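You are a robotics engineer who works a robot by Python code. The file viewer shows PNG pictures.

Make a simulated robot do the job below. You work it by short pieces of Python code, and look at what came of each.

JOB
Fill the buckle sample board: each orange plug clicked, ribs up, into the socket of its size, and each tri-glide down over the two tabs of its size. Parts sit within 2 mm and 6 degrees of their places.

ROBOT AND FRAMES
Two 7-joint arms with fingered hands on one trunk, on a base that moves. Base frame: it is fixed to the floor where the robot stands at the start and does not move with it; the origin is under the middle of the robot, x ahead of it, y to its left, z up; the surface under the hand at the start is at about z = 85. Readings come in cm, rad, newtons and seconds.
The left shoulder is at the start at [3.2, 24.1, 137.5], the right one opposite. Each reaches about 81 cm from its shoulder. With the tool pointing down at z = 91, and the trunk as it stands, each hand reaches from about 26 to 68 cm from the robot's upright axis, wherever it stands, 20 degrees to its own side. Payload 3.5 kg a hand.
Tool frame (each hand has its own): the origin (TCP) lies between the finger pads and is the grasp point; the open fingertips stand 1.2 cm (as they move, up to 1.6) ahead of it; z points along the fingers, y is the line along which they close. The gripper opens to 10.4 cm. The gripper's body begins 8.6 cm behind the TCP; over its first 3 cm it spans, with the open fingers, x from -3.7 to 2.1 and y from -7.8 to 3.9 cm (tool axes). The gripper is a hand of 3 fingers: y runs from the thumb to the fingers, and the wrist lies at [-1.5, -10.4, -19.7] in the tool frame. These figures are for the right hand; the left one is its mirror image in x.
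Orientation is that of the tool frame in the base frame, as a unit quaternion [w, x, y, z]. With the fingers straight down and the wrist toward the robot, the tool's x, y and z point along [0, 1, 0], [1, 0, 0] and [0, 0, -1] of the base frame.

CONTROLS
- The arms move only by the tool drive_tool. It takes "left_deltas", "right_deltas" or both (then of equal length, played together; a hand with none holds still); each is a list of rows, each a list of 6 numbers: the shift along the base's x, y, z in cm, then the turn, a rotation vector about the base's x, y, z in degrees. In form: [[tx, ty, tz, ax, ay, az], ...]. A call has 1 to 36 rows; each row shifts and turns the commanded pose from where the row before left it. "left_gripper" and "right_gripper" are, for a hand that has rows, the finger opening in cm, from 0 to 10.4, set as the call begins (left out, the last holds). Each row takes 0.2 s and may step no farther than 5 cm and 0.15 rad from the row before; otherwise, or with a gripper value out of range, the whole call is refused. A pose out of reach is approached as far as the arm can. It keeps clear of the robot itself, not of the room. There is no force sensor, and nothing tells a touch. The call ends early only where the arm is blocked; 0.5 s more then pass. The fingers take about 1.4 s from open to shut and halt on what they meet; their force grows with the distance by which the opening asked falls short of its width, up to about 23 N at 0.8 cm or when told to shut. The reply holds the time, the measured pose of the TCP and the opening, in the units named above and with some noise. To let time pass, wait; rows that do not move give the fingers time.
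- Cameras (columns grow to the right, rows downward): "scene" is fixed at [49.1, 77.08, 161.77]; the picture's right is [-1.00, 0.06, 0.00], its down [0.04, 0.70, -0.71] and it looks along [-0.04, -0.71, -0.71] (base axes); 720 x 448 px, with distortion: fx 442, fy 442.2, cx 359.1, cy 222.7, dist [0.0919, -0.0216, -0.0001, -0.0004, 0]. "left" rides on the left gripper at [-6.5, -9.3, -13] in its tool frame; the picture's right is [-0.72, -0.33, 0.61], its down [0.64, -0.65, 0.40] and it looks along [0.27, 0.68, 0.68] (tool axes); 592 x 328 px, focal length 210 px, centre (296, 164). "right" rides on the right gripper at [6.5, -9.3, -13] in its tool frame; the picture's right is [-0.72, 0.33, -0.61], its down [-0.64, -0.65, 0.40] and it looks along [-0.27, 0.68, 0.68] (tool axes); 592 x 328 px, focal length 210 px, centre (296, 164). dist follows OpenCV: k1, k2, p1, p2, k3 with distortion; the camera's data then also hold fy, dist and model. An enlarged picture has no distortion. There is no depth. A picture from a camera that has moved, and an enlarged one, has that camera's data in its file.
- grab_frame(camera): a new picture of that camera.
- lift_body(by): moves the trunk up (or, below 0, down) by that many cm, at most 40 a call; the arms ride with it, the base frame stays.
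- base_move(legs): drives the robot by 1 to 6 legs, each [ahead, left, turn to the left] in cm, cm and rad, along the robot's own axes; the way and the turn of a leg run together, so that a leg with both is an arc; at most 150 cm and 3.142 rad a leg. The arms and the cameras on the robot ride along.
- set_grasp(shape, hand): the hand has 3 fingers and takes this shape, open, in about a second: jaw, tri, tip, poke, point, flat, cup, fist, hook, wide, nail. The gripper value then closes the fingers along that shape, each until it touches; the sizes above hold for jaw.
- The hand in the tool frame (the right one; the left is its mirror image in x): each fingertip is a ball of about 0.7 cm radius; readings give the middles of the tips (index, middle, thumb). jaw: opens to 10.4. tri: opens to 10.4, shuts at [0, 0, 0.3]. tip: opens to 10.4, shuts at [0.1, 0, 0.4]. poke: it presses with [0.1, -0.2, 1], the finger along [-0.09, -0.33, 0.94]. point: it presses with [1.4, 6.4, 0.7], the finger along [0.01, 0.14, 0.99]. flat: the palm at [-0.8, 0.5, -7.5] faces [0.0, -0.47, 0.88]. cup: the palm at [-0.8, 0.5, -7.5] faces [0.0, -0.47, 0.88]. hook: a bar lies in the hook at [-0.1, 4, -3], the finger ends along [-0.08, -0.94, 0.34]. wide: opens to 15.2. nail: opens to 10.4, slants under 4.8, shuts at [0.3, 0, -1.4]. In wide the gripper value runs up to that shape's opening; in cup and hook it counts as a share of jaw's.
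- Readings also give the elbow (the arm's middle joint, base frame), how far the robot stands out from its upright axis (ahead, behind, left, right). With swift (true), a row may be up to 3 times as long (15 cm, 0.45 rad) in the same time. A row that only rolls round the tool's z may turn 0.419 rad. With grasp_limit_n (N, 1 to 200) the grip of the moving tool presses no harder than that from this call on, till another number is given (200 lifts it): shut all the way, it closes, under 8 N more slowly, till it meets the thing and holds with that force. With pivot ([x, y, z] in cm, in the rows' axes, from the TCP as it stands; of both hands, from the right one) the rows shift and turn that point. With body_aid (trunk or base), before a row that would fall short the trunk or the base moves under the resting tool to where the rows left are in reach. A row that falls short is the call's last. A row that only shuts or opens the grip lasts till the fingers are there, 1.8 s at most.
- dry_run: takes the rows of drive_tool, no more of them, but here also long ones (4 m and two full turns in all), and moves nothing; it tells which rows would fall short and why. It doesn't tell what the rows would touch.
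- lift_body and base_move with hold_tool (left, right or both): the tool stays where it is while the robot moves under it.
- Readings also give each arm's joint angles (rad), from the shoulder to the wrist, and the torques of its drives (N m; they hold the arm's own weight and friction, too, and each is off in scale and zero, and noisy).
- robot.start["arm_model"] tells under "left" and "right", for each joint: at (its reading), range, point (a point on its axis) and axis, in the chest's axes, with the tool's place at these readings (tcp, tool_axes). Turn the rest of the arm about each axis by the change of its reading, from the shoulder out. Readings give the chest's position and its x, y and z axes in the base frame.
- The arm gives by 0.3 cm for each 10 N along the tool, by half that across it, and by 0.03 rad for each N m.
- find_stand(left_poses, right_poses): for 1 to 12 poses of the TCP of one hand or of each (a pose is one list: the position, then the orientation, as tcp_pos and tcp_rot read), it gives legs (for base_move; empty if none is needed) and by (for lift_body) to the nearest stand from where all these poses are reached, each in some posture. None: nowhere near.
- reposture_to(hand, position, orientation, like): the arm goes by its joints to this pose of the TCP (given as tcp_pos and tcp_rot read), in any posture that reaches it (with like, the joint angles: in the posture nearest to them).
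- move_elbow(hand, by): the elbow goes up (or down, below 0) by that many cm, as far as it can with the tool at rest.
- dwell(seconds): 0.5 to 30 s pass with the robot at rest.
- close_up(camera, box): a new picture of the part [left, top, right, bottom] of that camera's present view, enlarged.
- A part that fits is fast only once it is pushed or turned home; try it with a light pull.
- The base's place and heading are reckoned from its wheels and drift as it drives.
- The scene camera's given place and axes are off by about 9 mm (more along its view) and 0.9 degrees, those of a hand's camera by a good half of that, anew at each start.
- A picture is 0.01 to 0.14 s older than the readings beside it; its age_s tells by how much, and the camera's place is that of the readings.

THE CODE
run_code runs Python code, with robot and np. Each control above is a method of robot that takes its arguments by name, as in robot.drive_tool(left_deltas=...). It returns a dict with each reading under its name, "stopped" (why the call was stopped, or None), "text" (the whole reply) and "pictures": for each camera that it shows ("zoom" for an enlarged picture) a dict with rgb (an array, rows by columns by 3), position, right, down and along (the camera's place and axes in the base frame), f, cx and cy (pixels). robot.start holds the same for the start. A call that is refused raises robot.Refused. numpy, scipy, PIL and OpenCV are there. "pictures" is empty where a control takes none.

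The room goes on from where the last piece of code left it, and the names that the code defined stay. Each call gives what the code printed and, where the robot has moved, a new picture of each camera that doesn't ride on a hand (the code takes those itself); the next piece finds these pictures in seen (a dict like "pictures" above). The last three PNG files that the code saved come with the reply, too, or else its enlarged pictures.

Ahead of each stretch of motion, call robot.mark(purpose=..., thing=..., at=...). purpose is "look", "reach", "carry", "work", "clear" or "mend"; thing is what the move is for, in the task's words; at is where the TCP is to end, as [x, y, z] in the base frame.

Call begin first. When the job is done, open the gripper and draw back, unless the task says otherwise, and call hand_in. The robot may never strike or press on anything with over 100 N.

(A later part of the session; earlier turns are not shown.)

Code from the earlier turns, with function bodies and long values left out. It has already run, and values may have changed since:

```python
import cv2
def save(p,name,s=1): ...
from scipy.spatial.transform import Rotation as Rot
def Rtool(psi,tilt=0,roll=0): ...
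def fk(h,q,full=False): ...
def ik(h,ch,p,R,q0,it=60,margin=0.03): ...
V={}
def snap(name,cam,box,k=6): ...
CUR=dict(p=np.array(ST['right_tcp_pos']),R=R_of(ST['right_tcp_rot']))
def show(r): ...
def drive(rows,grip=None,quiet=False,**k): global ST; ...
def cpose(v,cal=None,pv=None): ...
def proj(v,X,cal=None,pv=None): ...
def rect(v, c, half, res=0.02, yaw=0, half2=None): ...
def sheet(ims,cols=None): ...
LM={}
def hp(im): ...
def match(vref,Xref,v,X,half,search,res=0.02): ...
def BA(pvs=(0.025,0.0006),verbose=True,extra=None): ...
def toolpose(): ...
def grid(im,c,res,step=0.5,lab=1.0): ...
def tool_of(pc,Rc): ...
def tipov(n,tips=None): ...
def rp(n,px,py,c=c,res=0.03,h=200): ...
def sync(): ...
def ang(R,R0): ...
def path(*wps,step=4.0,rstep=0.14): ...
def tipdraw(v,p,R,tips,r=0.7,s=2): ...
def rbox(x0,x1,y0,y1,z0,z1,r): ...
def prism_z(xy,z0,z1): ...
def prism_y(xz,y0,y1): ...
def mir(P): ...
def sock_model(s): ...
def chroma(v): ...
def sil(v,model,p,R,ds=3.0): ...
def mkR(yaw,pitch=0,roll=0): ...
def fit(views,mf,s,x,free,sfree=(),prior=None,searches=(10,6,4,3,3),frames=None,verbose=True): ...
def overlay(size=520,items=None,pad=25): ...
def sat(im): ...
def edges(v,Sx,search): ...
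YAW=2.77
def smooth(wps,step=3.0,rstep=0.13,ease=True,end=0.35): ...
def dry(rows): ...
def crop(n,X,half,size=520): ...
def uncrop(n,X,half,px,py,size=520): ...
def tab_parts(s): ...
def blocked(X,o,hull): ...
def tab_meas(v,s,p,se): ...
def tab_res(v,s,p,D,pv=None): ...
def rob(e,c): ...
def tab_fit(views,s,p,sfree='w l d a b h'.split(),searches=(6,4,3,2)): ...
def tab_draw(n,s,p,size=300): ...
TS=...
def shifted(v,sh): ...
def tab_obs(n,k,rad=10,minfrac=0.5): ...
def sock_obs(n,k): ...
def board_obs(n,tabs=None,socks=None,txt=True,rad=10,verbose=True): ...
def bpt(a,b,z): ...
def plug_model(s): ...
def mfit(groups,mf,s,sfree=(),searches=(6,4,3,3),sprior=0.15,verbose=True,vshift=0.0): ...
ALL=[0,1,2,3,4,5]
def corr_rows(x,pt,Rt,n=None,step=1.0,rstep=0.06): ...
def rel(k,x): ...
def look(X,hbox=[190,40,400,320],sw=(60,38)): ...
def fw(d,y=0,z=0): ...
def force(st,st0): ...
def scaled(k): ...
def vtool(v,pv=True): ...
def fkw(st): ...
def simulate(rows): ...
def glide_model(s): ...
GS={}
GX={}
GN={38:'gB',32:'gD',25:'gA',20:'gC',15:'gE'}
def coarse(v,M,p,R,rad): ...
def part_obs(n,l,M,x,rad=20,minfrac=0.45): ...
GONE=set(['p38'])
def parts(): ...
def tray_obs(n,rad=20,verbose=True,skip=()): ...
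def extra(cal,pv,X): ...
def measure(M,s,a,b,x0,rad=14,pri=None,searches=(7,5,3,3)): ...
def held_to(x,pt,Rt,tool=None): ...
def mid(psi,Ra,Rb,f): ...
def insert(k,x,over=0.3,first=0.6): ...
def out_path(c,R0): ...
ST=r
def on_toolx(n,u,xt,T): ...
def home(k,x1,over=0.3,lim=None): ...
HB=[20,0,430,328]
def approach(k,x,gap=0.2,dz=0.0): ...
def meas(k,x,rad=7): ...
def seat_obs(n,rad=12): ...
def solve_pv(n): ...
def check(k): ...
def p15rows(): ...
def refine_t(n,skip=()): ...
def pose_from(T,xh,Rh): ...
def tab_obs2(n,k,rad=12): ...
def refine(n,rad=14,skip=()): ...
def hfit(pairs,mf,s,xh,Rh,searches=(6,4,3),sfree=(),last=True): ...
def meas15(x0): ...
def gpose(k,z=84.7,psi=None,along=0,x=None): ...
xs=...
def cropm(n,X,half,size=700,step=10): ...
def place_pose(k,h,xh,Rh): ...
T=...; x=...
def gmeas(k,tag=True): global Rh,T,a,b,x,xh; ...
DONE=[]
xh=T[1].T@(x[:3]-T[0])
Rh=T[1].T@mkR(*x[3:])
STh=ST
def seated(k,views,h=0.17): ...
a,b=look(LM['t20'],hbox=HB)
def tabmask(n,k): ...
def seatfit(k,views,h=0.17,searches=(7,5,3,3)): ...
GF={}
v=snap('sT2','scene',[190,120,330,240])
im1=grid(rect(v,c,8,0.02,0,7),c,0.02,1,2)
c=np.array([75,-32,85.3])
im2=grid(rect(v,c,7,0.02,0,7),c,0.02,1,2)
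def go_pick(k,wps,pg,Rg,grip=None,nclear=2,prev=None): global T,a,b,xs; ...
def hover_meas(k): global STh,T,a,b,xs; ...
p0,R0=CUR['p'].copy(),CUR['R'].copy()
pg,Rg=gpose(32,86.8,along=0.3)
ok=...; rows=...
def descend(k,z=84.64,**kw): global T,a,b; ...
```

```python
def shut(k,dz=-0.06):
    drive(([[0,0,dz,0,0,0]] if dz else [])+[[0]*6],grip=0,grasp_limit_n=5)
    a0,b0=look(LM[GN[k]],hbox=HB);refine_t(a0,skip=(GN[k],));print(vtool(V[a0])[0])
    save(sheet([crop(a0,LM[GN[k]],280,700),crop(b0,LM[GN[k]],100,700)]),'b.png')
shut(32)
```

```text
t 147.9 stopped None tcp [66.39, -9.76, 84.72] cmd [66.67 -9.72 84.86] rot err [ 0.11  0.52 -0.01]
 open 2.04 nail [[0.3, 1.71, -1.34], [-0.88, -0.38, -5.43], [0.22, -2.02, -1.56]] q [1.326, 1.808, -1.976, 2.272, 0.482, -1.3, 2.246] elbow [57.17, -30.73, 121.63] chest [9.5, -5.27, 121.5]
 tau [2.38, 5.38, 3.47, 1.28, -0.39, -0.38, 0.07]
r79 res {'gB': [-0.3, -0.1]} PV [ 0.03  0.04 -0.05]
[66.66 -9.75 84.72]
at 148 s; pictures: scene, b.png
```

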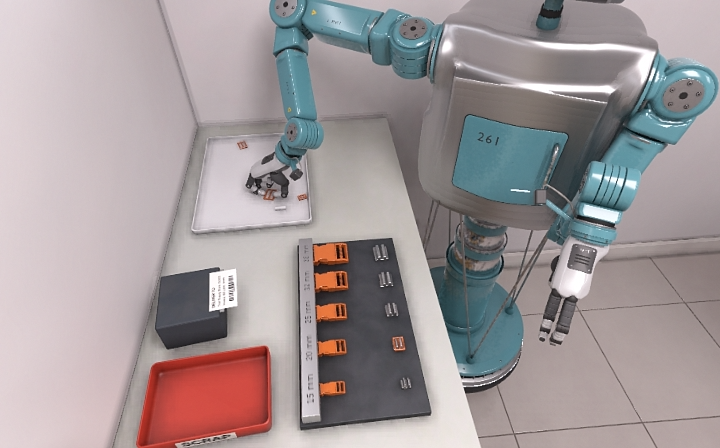

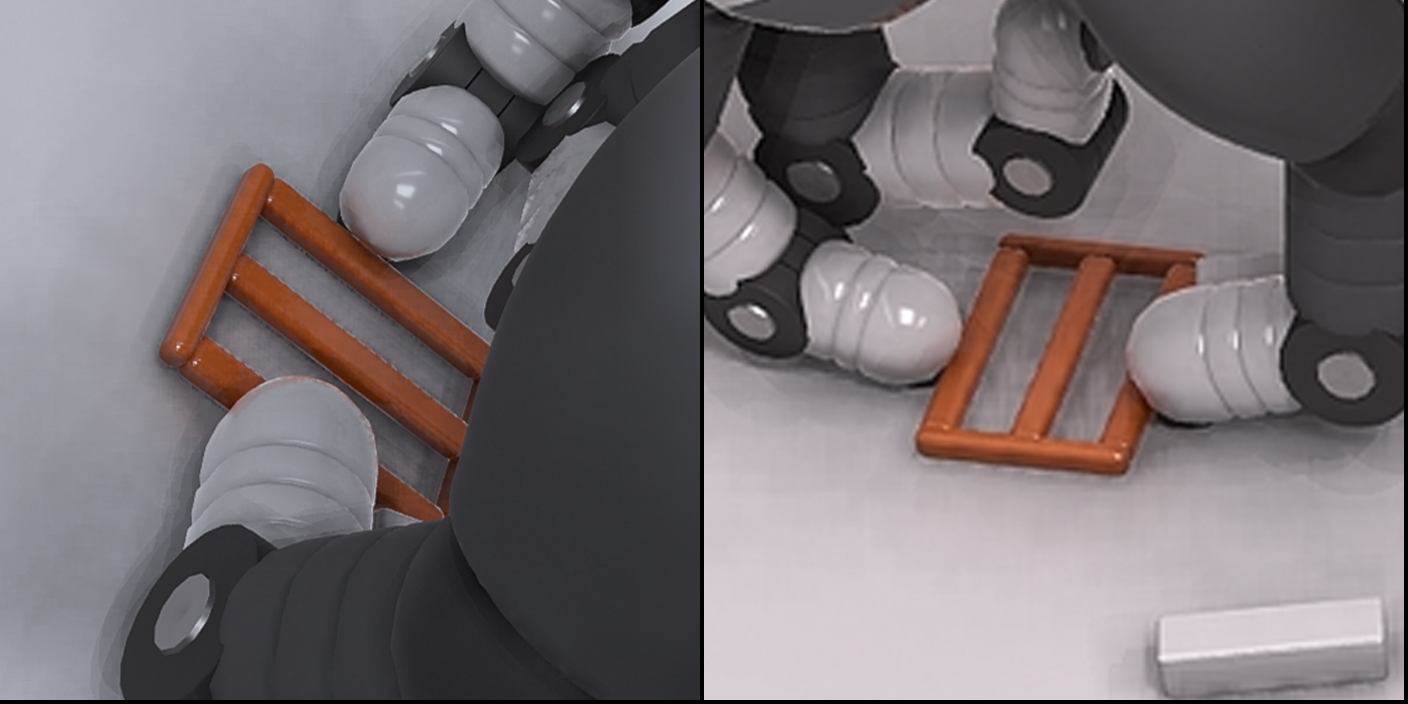

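```python
def lift(k,rows):
    global a,b,T,x,xh,Rh
    GONE.add(GN[k])
    robot.mark(purpose='carry',thing='%d mm tri-glide'%k,at=[float(a) for a in LM['t%d'%k]+[0,0,-0.3]])
    drive(rows)
    x0=GX[k].copy();x0[:3]+=np.sum(rows,0)[:3]-[0,0,0.1]
    a,b=look(x0[:3],hbox=HB);refine_t(a);T=vtool(V[a])
    x=measure(glide_model,GS[k],a,b,x0,pri={3:5,4:8,5:8},searches=(14,9,6,4,3));save(sheet(overlay(750,pad=60)),'b.png')
    xh=T[1].T@(x[:3]-T[0]);Rh=T[1].T@mkR(*x[3:]);print(T[0],xh)
lift(32,[[0.2,0.05,0.5,0,0,0],[0.1,0,0.6,0,0,0],[0,0,0.7,0,0,0]])
```

```text
t 148.9 stopped None tcp [66.84, -9.55, 86.57] cmd [66.97 -9.67 86.66] rot err [ 0.11  0.52 -0.09]
 open 2.05 nail [[0.3, 1.71, -1.34], [-0.89, -0.41, -5.59], [0.22, -2.02, -1.56]] q [1.34, 1.848, -1.92, 2.299, 0.529, -1.323, 2.185] elbow [56.56, -31.45, 122.34] chest [9.5, -5.26, 121.5]
 tau [2.79, 5.38, 3.91, 1.03, -0.4, -0.35, 0.04]
r80 res {'gB': [0.4, 0.0]} PV [-0.01 -0.04  0.07]
['s80', 'r80'] [ 66.861  -9.774  87.177 -13.953   1.671 -10.297] sd [0.013 0.012 0.02  0.211 0.198 0.29 ]
[('s80', 157, 0.13, [-0.1, -0.1, -0.0]), ('r80', 462, 0.15, [-0.1, -0.0, 0.0])]
[66.98 -9.54 86.53] [-0.26 -0.06 -0.64]
at 149 s; pictures: scene, b.png
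```

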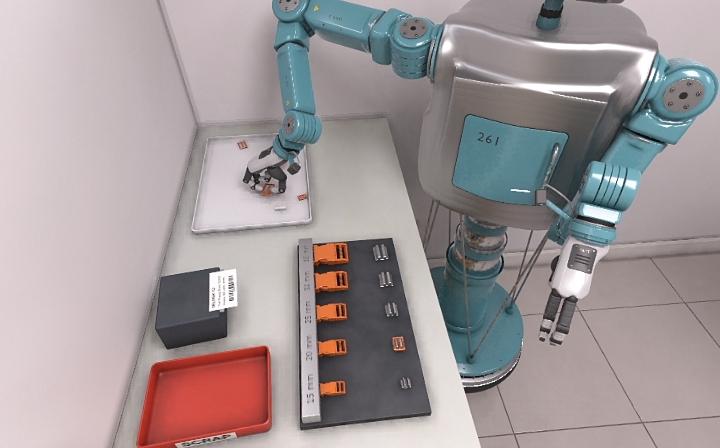

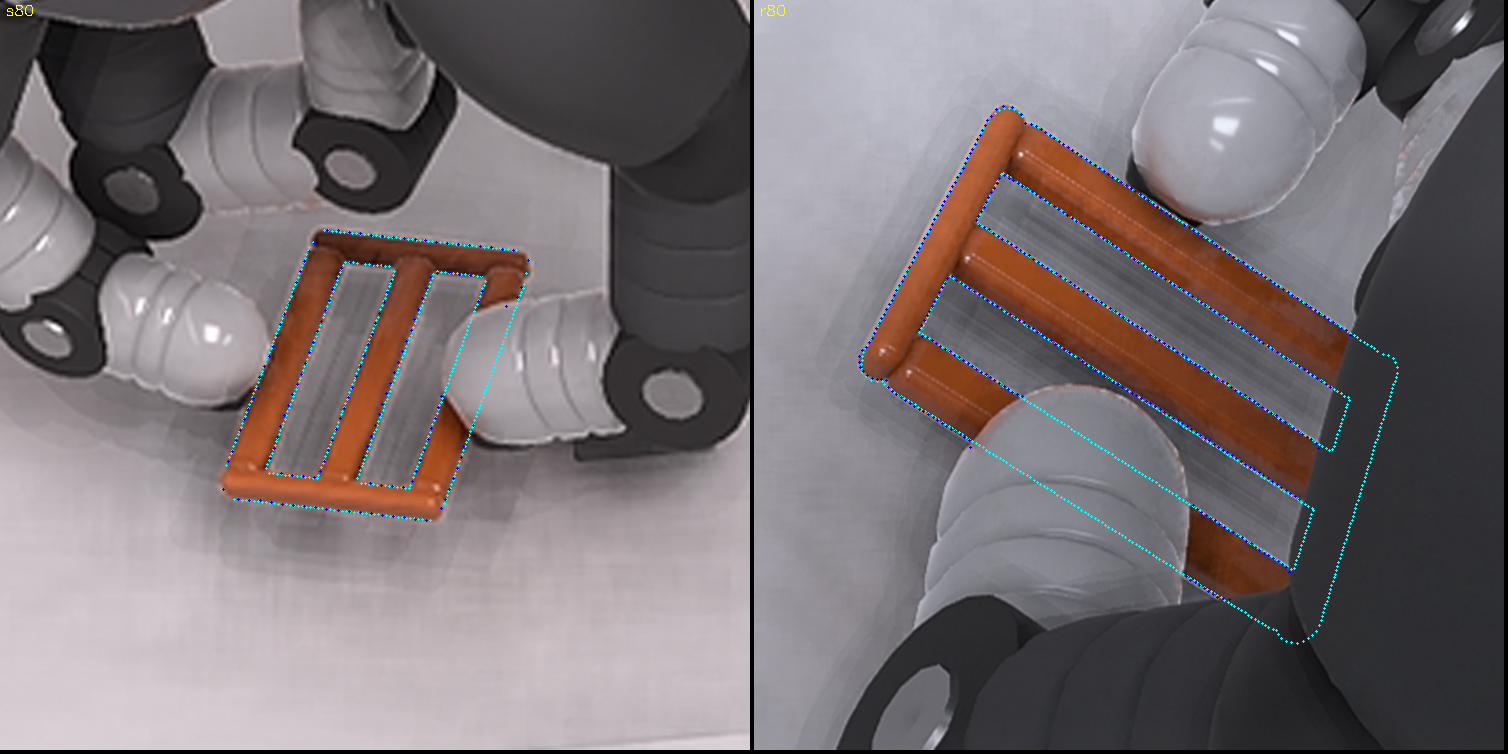

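```python
def carry_rows(k,via,h=1.6):
    CUR['p'],CUR['R']=T[0].copy(),T[1].copy();R0=CUR['R']
    ph,Rp=place_pose(k,h,xh,Rh);print(ph,ang(Rp,Rtool(2.8)))
    rows=smooth([(T[0]+[-0.3,0.5,2.5],R0,1.5)]+[(p,mid(0,R0,Rp,f),s) for p,f,s in via]+[(ph+[3,-2,2.8],mid(0,R0,Rp,0.97),4.2),(ph+[0,0,1.2],Rp,2.5),(ph,Rp,1.0)])
    ok=dry(rows+[[0,0,-1.4,0,0,0]]);simulate(rows);return rows,ok
rows,ok=carry_rows(32,[([64,0,91],0.2,3.5),([54,13,91.5],0.6,4.2)])
if ok:
    drive(rows);gmeas(32)
```

```text
[39.74 20.78 88.03] [10.06 -1.   -0.27]
16 rows: every row is in reach
sim elbow end [ 54.29   5.49 113.73] min y -31.9 min z 113.7 q [ 1.45  0.49 -1.86  2.15  0.8  -1.96  2.85] True
t 152.2 stopped None tcp [39.58, 20.65, 88.2] cmd [39.74 20.78 88.03] rot err [ 0.36 -0.02 -0.25]
 open 2.05 nail [[0.3, 1.71, -1.34], [-0.89, -0.41, -5.59], [0.22, -2.02, -1.56]] q [1.403, 0.506, -1.808, 2.164, 0.77, -1.998, 2.82] elbow [54.54, 5.13, 112.83] chest [9.52, -5.27, 121.47]
 tau [11.58, 1.52, 4.07, 1.92, -0.47, -0.45, 0.11]
r81 PV [-0.01  0.11  0.06] {'x20a': [0.1, 0.1], 'x20b': [0.0, 0.0], 'x25a': [-0.1, -0.3], 'x25b': [0.1, -0.3], 'x32a': [0.1, -0.2], 'x32b': [0.2, -0.3], 'l2': [-0.2, -0.0], 'l0': [-0.2, -0.0], 'l1': [-0.2, -0.1], 'q32': [0.4, 0.4], 'q25': [-0.4, 0.5], 'q20': [-0.7, -0.1]}
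['s81', 'r81'] [39.634 20.354 88.717  2.528  0.091 -0.383] sd [0.007 0.005 0.01  0.153 0.19  0.215]
[('s81', 217, 0.24, [-0.2, -0.1, -0.1]), ('r81', 468, 0.35, [-0.0, -0.0, 0.0])]
tool [39.7  20.69 88.12] seat [-0.22 -0.06 -0.65] REL [-0.05 -0.06  1.7 ] [-0.24  0.09 -0.38]
at 152 s; pictures: scene, b.png, c.png
```

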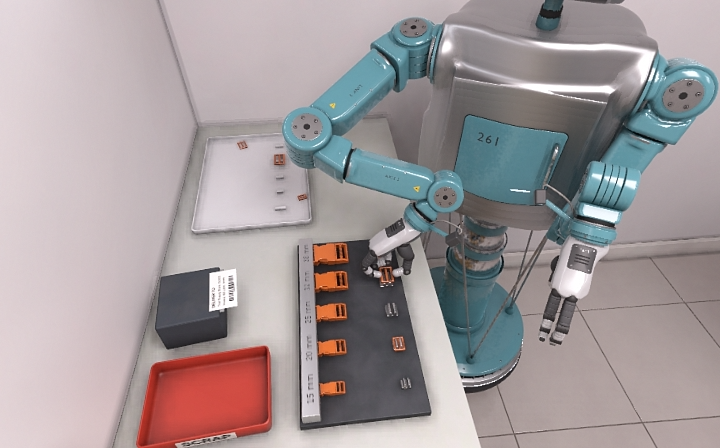

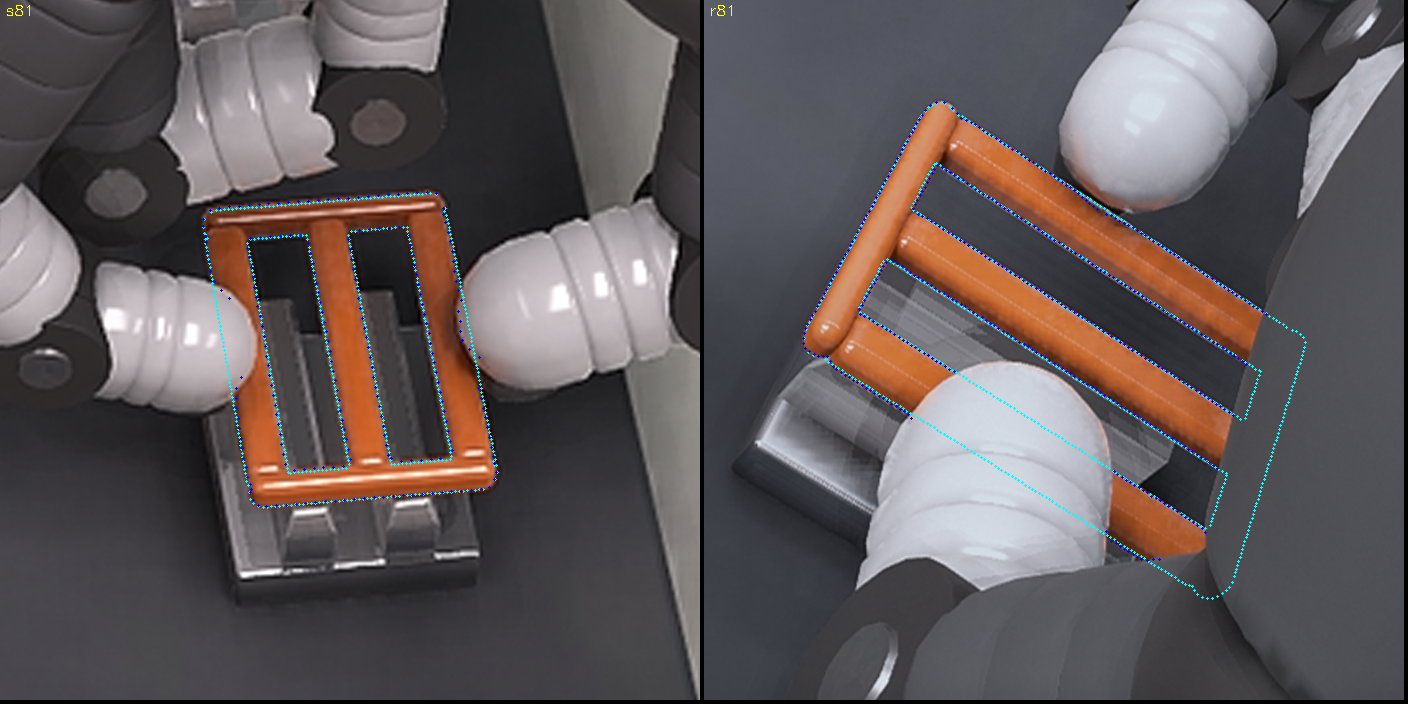

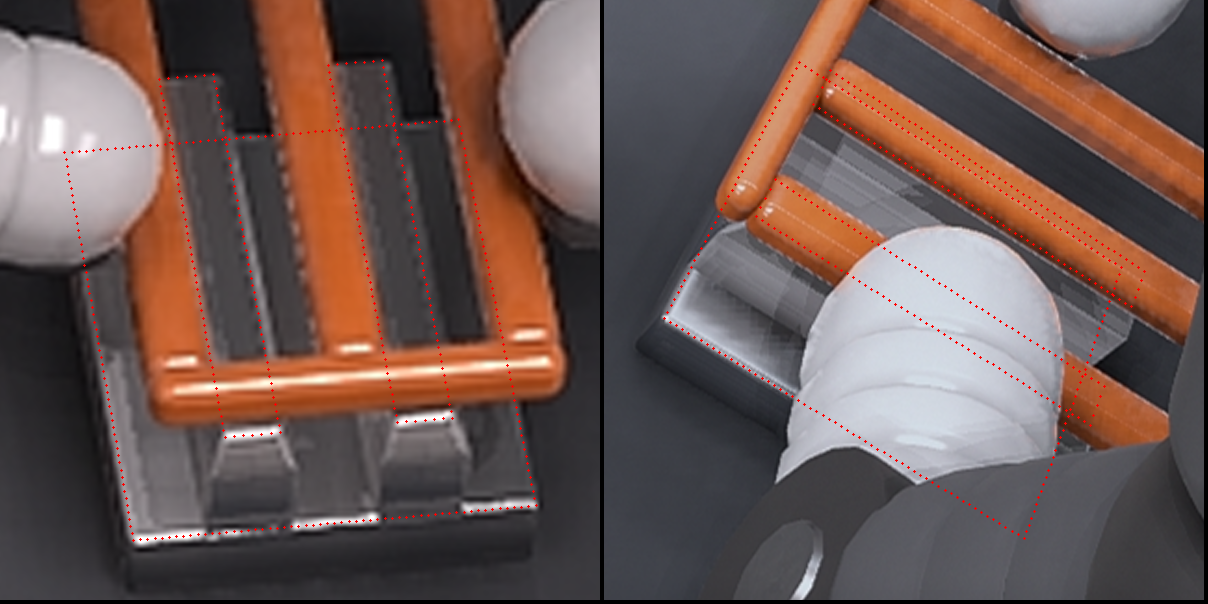

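```python
rows=corr_rows(x,LM['t32']+[0,0,1.15],mkR(YAW),n=1);print(rows)
drive(rows);STh=ST;gmeas(32)
```

```text
[[0.044521233551314765, 0.06300269222089483, -0.5517610912836233, 0.38662299567862823, -0.07296201414840128, 0.24136147409895592]]
t 152.8 stopped None tcp [39.59, 20.73, 87.64] cmd [39.78 20.84 87.48] rot err [0.37 0.09 0.09]
 open 1.98 nail [[0.3, 1.71, -1.34], [-0.87, -0.32, -5.73], [0.3, -2.0, -1.41]] q [1.393, 0.51, -1.82, 2.164, 0.742, -1.984, 2.82] elbow [54.51, 4.65, 112.27] chest [9.5, -5.27, 121.48]
 tau [11.56, 0.43, 4.64, 1.34, -0.33, -0.65, 0.08]
r82 PV [-0.05  0.05 -0.02] {'x20a': [0.0, 0.3], 'x20b': [0.0, 0.2], 'x25a': [-0.1, -0.2], 'x25b': [0.0, -0.2], 'x32a': [0.0, -0.1], 'x32b': [0.2, -0.2], 'l2': [-0.2, -0.6], 'q32': [0.3, 0.5], 'q25': [-0.7, 0.8], 'q20': [-0.8, 0.3]}
['s82', 'r82'] [39.617 20.386 88.177  2.212 -1.189  0.162] sd [0.007 0.005 0.01  0.153 0.191 0.224]
[('s82', 217, 0.23, [-0.3, -0.1, -0.1]), ('r82', 427, 0.36, [0.0, -0.0, 0.0])]
tool [39.69 20.71 87.62] seat [-0.21 -0.08 -0.61] REL [-0.06 -0.02  1.16] [-0.56 -1.19  0.16]
at 153 s; pictures: scene, b.png, c.png
```

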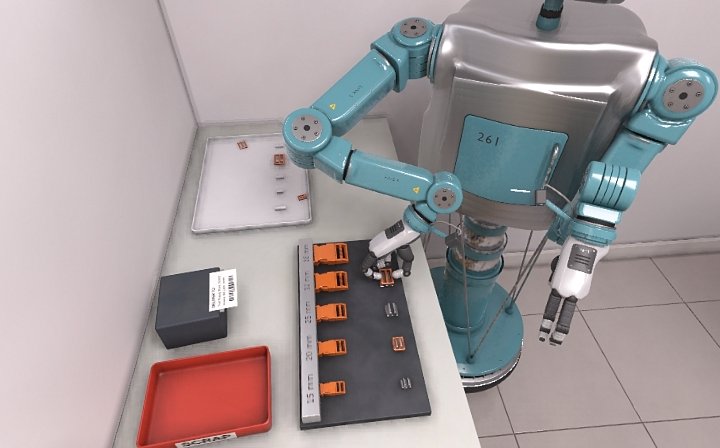

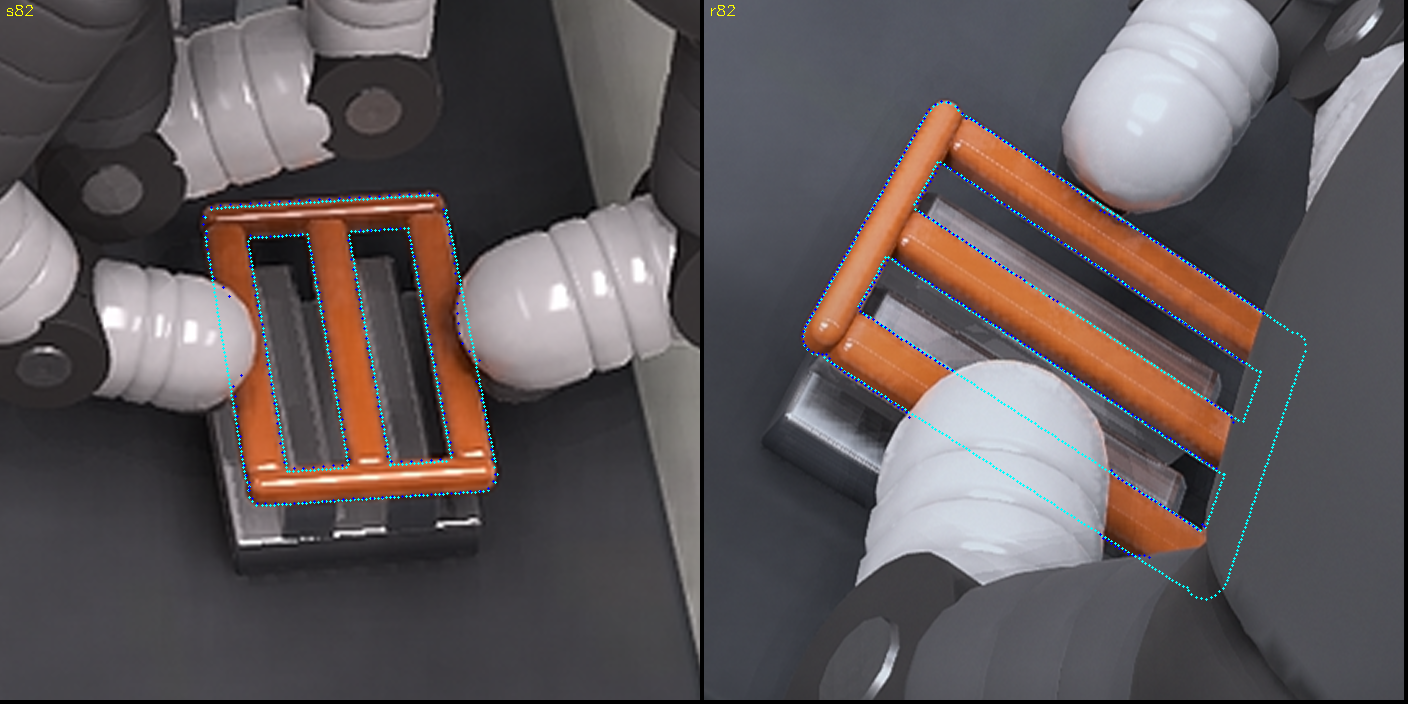

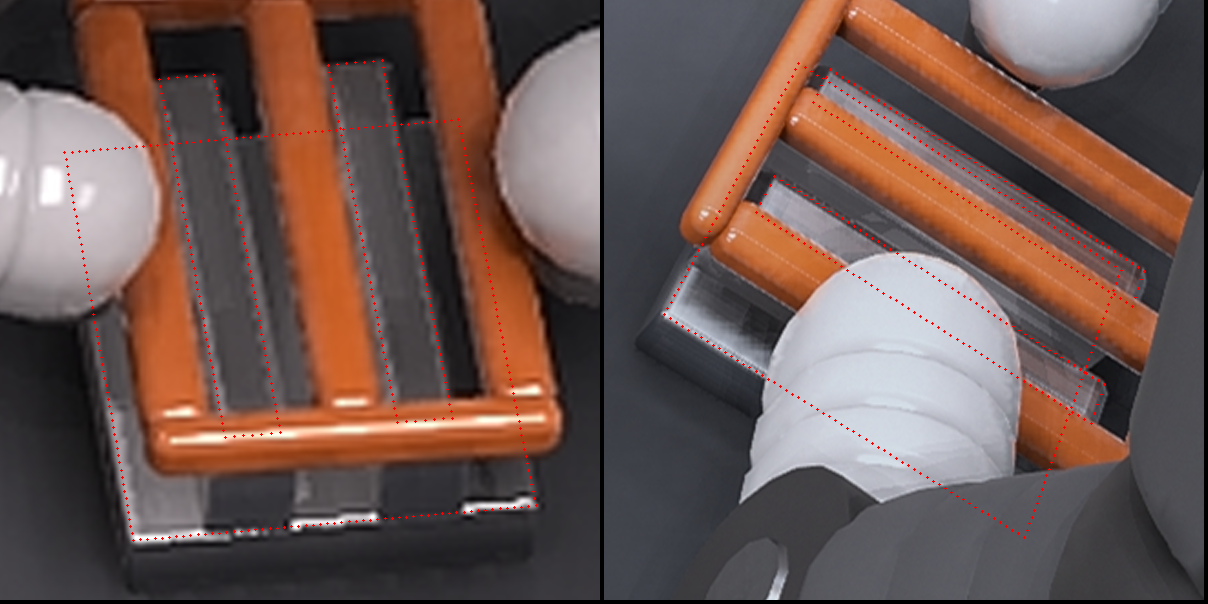

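```python
def lower(k,h=0.28):
    global a,b,T
    o=mkR(YAW).T@(x[:3]-LM['t%d'%k]);dz=h-o[2];r=fw(-o[0],-o[1],dz*0.28);r[5]=YAW-x[3]
    drive([r,fw(0,0,dz*0.34),fw(0,0,dz*0.38)]);print(force(ST,STh))
    a,b=look(LM['t%d'%k],hbox=HB);refine(a,skip=['t%d'%k]+['t%d'%j for j in DONE]);T=vtool(V[a]);xp=pose_from(T,xh,Rh);print('by tool',mkR(YAW).T@(xp[:3]-LM['t%d'%k]))
    seatfit(k,[b,a],h=xp[2]-LM['t%d'%k][2]);save(sheet(overlay(700,pad=50)),'b.png')
lower(32)
```

```text
t 153.7 stopped None tcp [39.66, 20.7, 86.7] cmd [39.84 20.87 86.59] rot err [ 0.29 -0.02 -0.15]
 open 1.97 nail [[0.3, 1.71, -1.34], [-0.87, -0.32, -5.73], [0.3, -2.0, -1.41]] q [1.377, 0.508, -1.836, 2.145, 0.717, -1.965, 2.813] elbow [54.12, 4.74, 111.72] chest [9.51, -5.26, 121.47]
 tau [11.55, 1.8, 3.94, 1.83, -0.32, -0.5, 0.11]
[ 0.42  0.09 -1.41]
r83 PV [-0.02  0.06  0.01] {'x20a': [0.0, 0.5], 'x20b': [0.1, 0.3], 'x25a': [-0.1, -0.2], 'x25b': [-0.0, -0.4], 'x32a': [0.2, -0.3], 'x32b': [0.4, -0.5], 'l2': [-0.1, -0.2], 'q32': [0.3, 0.3], 'q25': [-0.8, 0.3], 'q20': [-1.1, 0.3]}
by tool [0.02 0.01 0.19]
['s83', 'r83'] [39.692 20.394 87.228  2.169 -0.913 -0.028] sd [0.009 0.007 0.016 0.205 0.626 0.479]
[('s83', 85, 0.2, [-0.2, -0.0, -0.0]), ('r83', 102, 0.06, [-0.1, -0.0, 0.0])]
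REL [ 0.01 -0.02  0.21] [-0.6  -0.91 -0.03]
at 154 s; pictures: scene, b.png
```

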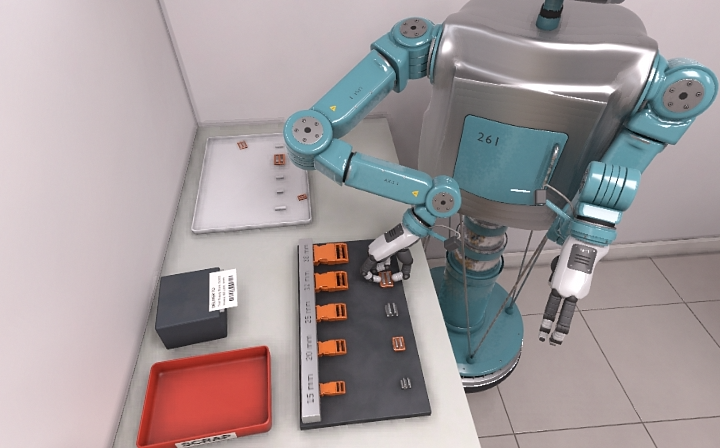

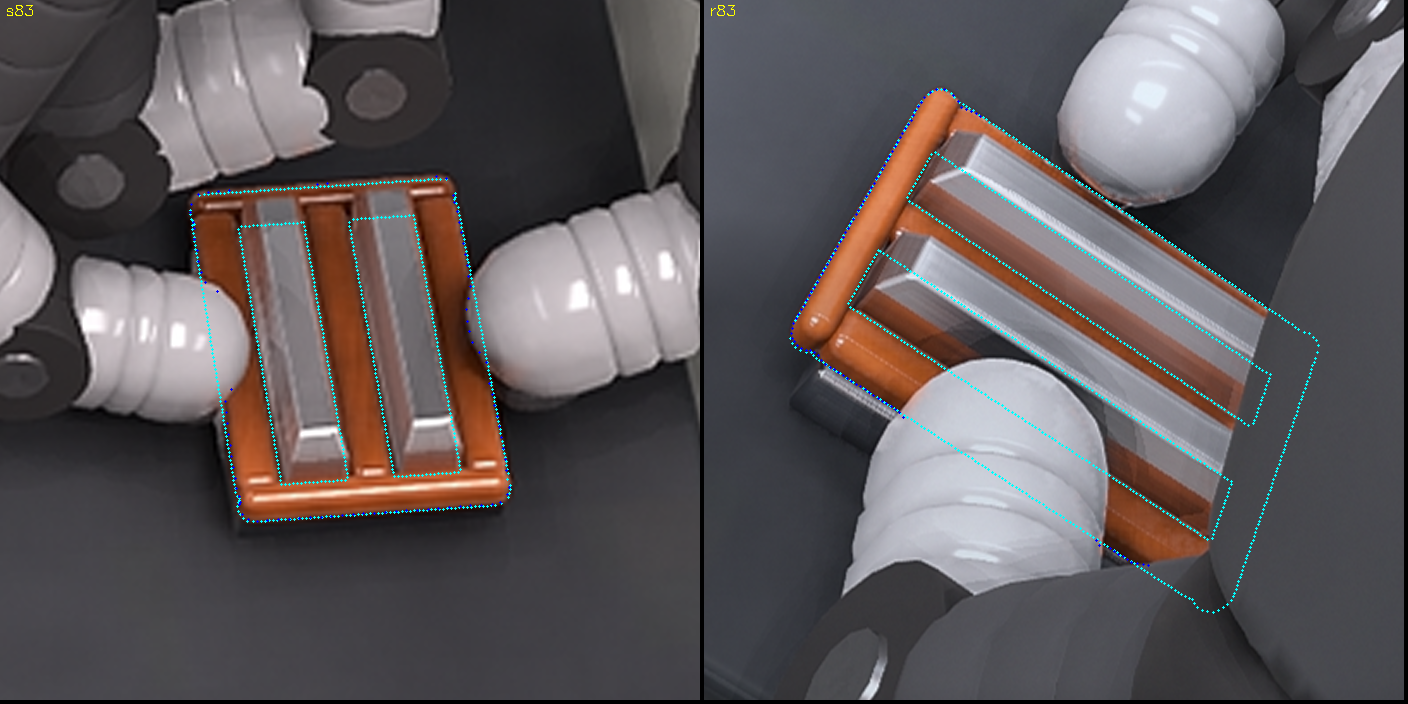

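```python
c=np.array([74,-33.5,85.28]);ims=[grid(rect(V[n],c,6,0.025,0,5),c,0.025,1,1) for n in ['sT2','r28','r54']]
c=np.array([57.5,-7.5,85.28]);ims+=[grid(rect(V[n],c,6,0.025,0,5),c,0.025,1,1) for n in ['sT2','r43','r2']]
save(sheet(ims,3),'c.png')
for n in ['r28','r54','r43','r2','r77','r41']: print(n,cpose(V[n])[0])
```

```text
r28 [ 84.73 -17.37 100.89]
r54 [80.   -1.44 98.11]
r43 [81.39 -5.72 99.27]
r2 [ 61.62 -17.49 110.99]
r77 [58.59 -1.97 99.77]
r41 [ 81.35  -5.58 100.65]
at 154 s; pictures: c.png
```

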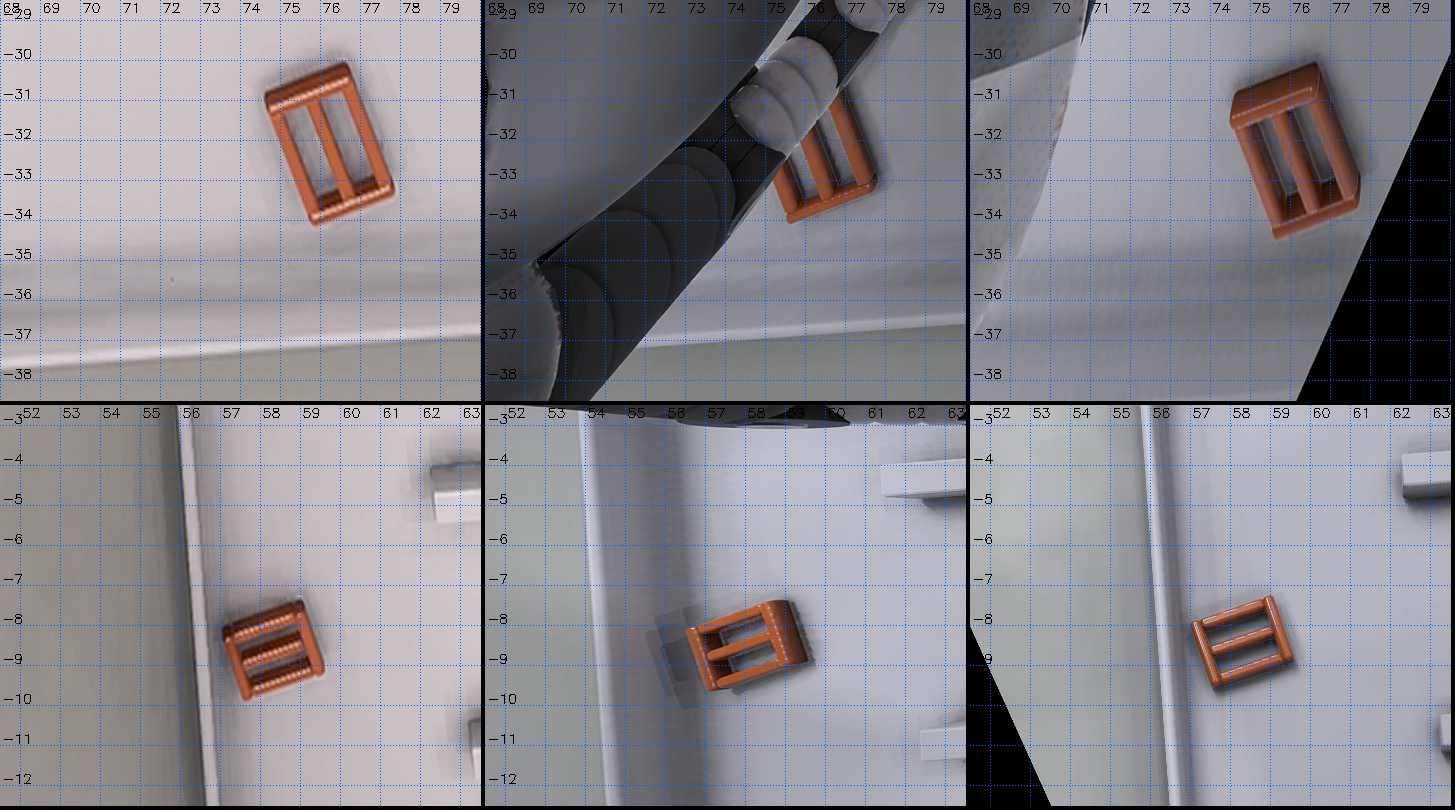

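```python
def release(k,grip):
    global a,b
    robot.mark(purpose='clear',thing='%d mm tri-glide'%k,at=[float(a) for a in CUR['p']+[0,0,3]])
    drive([[0]*6],grip=grip)
    a,b=look(LM['t%d'%k],hbox=HB);DONE.append(k);refine(a,skip=['t%d'%j for j in DONE]);GF[k]=seatfit(k,[b,a],h=0.2);save(sheet(overlay(600,pad=50)),'b.png')
    CUR['p'],CUR['R']=vtool(V[a])
release(32,3.4)
p0,R0=CUR['p'].copy(),CUR['R'].copy()
for psi in (21,14):
    pg,Rg=gpose(25,86.8,psi=psi)
    rows,ok=go_pick(25,[(p0+[0,0,1.6],R0,1.6),(p0+[2,-0.5,4.5],R0,3.5),([55,13,91.5],mid(0,R0,Rg,0.4),4.8),([68,-6,91],mid(0,R0,Rg,0.7),4.8)],pg,Rg)
```

```text
t 155.0 stopped None tcp [39.66, 20.68, 86.7] cmd [39.84 20.87 86.59] rot err [ 0.29 -0.02 -0.15]
 open 3.48 nail [[0.19, 2.48, -1.39], [-0.86, -0.45, -4.77], [0.15, -2.47, -1.57]] q [1.379, 0.508, -1.836, 2.145, 0.717, -1.965, 2.813] elbow [54.12, 4.74, 111.72] chest [9.5, -5.26, 121.47]
 tau [11.8, 1.02, 4.19, 1.73, -0.39, -0.55, 0.09]
r84 PV [-0.01  0.05  0.01] {'x20a': [0.1, 0.4], 'x20b': [0.1, 0.3], 'x25a': [-0.1, -0.2], 'x25b': [0.0, -0.3], 'x32a': [0.2, -0.3], 'x32b': [0.3, -0.5], 'l2': [-0.1, -0.1], 'q32': [0.2, 0.3], 'q25': [-0.9, 0.4], 'q20': [-1.0, 0.3]}
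['s84', 'r84'] [39.696 20.383 87.219  2.294 -0.331  0.102] sd [0.008 0.007 0.013 0.194 0.598 0.361]
[('s84', 94, 0.13, [-0.2, -0.0, -0.0]), ('r84', 123, 0.09, [-0.0, -0.0, 0.0])]
REL [ 0.02 -0.03  0.2 ] [-0.48 -0.33  0.1 ]
19 rows: every row is in reach
sim elbow end [ 50.92 -36.01 129.36] min y -40.3 min z 113.1 q [ 1.    2.15 -2.09  1.6   1.08  0.19  0.92] True
19 rows: every row is in reach
sim elbow end [ 48.55 -38.26 127.89] min y -40.5 min z 113.1 q [ 1.19  2.23 -2.1   1.65  1.   -0.02  0.98] True
at 155 s; pictures: scene, b.png
```

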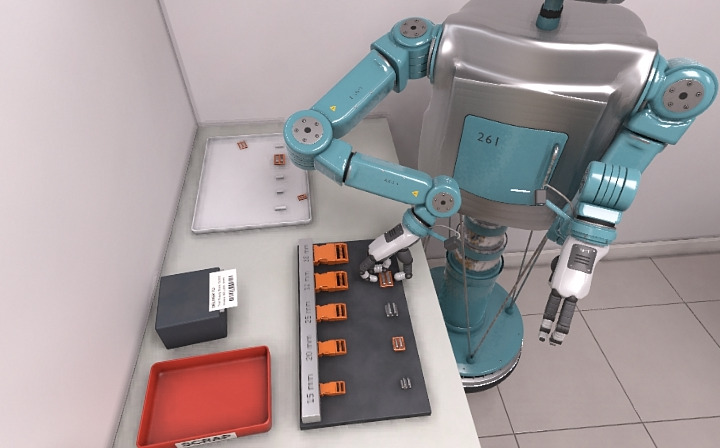

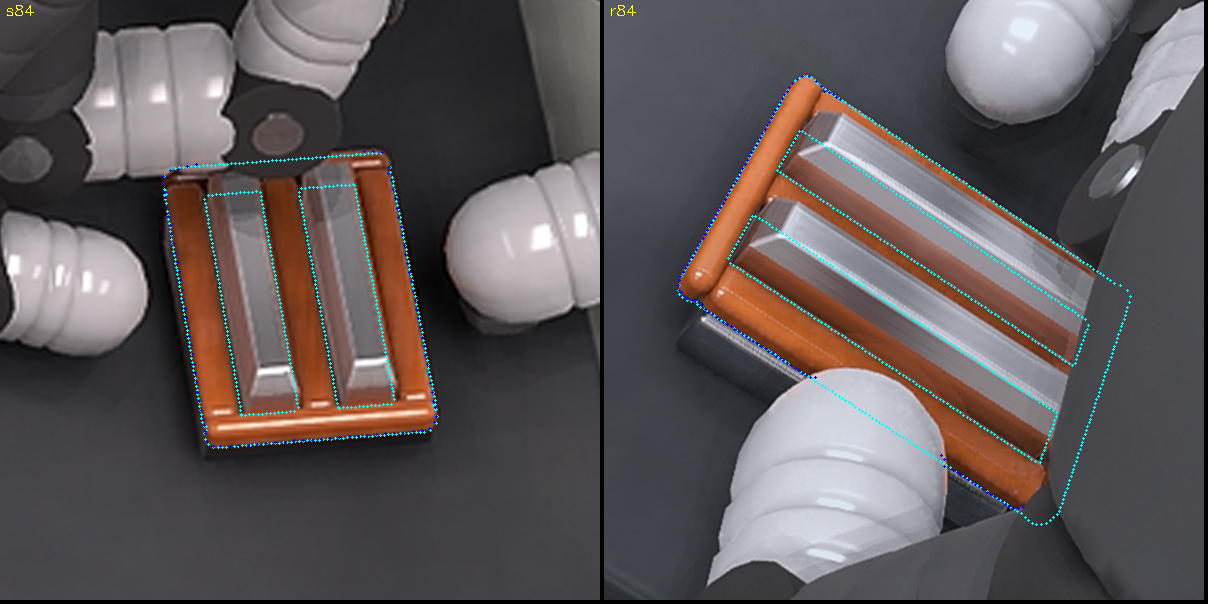

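```python
def sim2(rows,pr=False):
    ch=(np.array(ST['chest position']),np.array(ST['chest axes']).T);q=np.array(ST['right_joint angles']);p,R=CUR['p'].copy(),CUR['R'].copy();E=[];Wr=[]
    for w in rows:
        for _ in range(2):
            p=p+np.array(w[:3])/2;R=Rot.from_rotvec(np.radians(w[3:])/2).as_matrix()@R;q,ok=ik('right',ch,p,R,q)
        P=fk('right',q,True)[2];E.append(ch[1]@P[3]+ch[0]);Wr.append(ch[1]@P[5]+ch[0])
        if pr: print(p.round(1),E[-1].round(1),Wr[-1].round(1),q.round(2),ok)
    E=np.array(E);print(len(rows),'elbow end',E[-1].round(1),'min y',E[:,1].min().round(1),'max x',E[:,0].max().round(1),q.round(2),ok)
pg,Rg=gpose(25,86.8)
cands={}
for name,via in {'A':[([57,11,91.5],20),([72,-2,91.5],30),([78,-17,91],30)],'B':[([57,11,91.5],30),([70,-4,91.5],55),([76,-20,91],45)],'C':[([57,11,91.5],35),([68,-5,91.5],65),([75,-22,91],50)],'D':[([57,11,91.5],30),([72,-2,91.5],50),([79,-18,91],45)],'E':[([57,11,91.5],10),([74,0,91.5],15),([82,-17,91],20)]}.items():
    rows=smooth([(p0+[0,0,1.6],R0,1.6),(p0+[2,-0.5,4.5],R0,3.5)]+[(p,Rtool(ps),4.8) for p,ps in via]+[(pg+[0,0,2],Rg,4.0),(pg,Rg,1.5)]);cands[name]=rows;print(name,end=' ');sim2(rows)
sim2(cands['A'],True)
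# wall check: far table edge / wall line from the scene picture
v=snap('sW','scene',[180,60,420,140],k=3);save(v,'c.png',0.9)
def onz(v,u,z):
    p,R=cpose(v);d=R@np.array([(u[0]-v['cx'])/v['f'],(u[1]-v['cy'])/v['f'],1]);return p+d*(z-p[2])/d[2]
print(v['rgb'].shape)
```

```text
A 19 elbow end [ 43.5 -41.8 120.9] min y -41.9 max x 62.2 [ 1.64  2.4  -2.08  1.6   1.69 -0.38 -0.13] True
B 19 elbow end [ 43.9 -41.6 121.7] min y -41.7 max x 62.3 [ 1.6   2.38 -2.09  1.6   1.73 -0.35 -0.14] True
C 20 elbow end [ 44.7 -41.2 122.8] min y -41.5 max x 62.3 [ 1.54  2.35 -2.1   1.6   1.82 -0.29 -0.18] True
D 19 elbow end [ 43.4 -41.8 120.7] min y -42.0 max x 62.3 [ 1.65  2.4  -2.08  1.6   1.68 -0.39 -0.12] True
E 20 elbow end [ 43.3 -41.8 120.6] min y -42.0 max x 62.4 [ 1.65  2.4  -2.08  1.6   1.67 -0.39 -0.12] True
[39.8 20.7 88.2] [ 54.5   5.  113.1] [ 29.1  15.  107. ] [ 1.42  0.51 -1.83  2.17  0.77 -1.98  2.83] True
[41.6 20.3 90.9] [ 56.1   3.8 115.4] [ 30.9  14.6 109.7] [ 1.5   0.58 -1.82  2.24  0.82 -1.98  2.8 ] True
[45.4 18.  91.2] [ 59.   -0.4 117. ] [ 35.1  12.4 110.3] [ 1.55  0.75 -1.87  2.32  0.78 -1.89  2.65] True
[49.4 15.6 91.3] [ 61.2  -5.6 118.5] [ 39.4  10.2 110.6] [ 1.6   0.94 -1.92  2.37  0.72 -1.78  2.46] True
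[53.3 13.2 91.4] [ 62.2 -11.1 119.5] [ 43.7   8.  110.9] [ 1.66  1.13 -1.97  2.39  0.68 -1.65  2.24] True
[57.3 10.8 91.5] [ 62.2 -16.7 120.1] [ 48.    5.7 111.2] [ 1.7   1.31 -2.01  2.38  0.64 -1.52  2.  ] True
[60.8  7.7 91.5] [ 61.1 -22.5 120.1] [ 51.7   2.3 111.2] [ 1.72  1.51 -2.02  2.37  0.6  -1.38  1.8 ] True
[64.3  4.7 91.5] [ 59.1 -27.4 119.9] [ 55.5  -1.1 111.2] [ 1.73  1.69 -2.02  2.33  0.6  -1.23  1.6 ] True
[67.8  1.6 91.5] [ 56.9 -31.  119.9] [ 59.2  -4.5 111.2] [ 1.73  1.83 -1.99  2.25  0.65 -1.07  1.38] True
[71.3 -1.4 91.5] [ 55.2 -33.3 120. ] [ 63.   -7.9 111.2] [ 1.71  1.92 -1.95  2.14  0.75 -0.92  1.16] True
[73.4 -5.5 91.4] [ 53.1 -35.5 120.4] [ 65.1 -12.  111.1] [ 1.68  2.02 -1.92  2.07  0.84 -0.8   0.99] True
[75.1 -9.8 91.2] [ 51.2 -37.2 121.2] [ 66.8 -16.3 111. ] [ 1.63  2.11 -1.9   2.    0.95 -0.69  0.81] True
[ 76.8 -14.1  91.1] [ 50.  -38.2 122.2] [ 68.5 -20.6 110.8] [ 1.56  2.16 -1.88  1.9   1.12 -0.57  0.61] True
[ 77.9 -18.2  90.8] [ 48.9 -38.8 123.1] [ 69.5 -24.7 110.5] [ 1.51  2.21 -1.89  1.81  1.3  -0.48  0.41] True
[ 77.4 -22.   90.3] [ 47.3 -39.8 123.5] [ 68.8 -28.1 110. ] [ 1.5   2.27 -1.92  1.78  1.38 -0.43  0.31] True
[ 77.  -25.8  89.7] [ 45.7 -40.7 123.6] [ 68.1 -31.6 109.4] [ 1.51  2.32 -1.96  1.74  1.5  -0.39  0.16] True
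[ 76.5 -29.6  89.1] [ 44.1 -41.5 122.8] [ 67.5 -35.  108.9] [ 1.55  2.38 -2.    1.68  1.63 -0.39 -0.01] True
[ 76.3 -32.   88.3] [ 43.1 -41.9 121.7] [ 67.1 -37.2 108. ] [ 1.61  2.41 -2.03  1.62  1.7  -0.41 -0.12] True
[ 76.3 -32.   86.8] [ 43.5 -41.8 120.9] [ 67.1 -37.2 106.5] [ 1.64  2.4  -2.08  1.6   1.69 -0.38 -0.13] True
19 elbow end [ 43.5 -41.8 120.9] min y -41.9 max x 62.2 [ 1.64  2.4  -2.08  1.6   1.69 -0.38 -0.13] True
(450, 720, 3)
at 155 s; pictures: c.png
```

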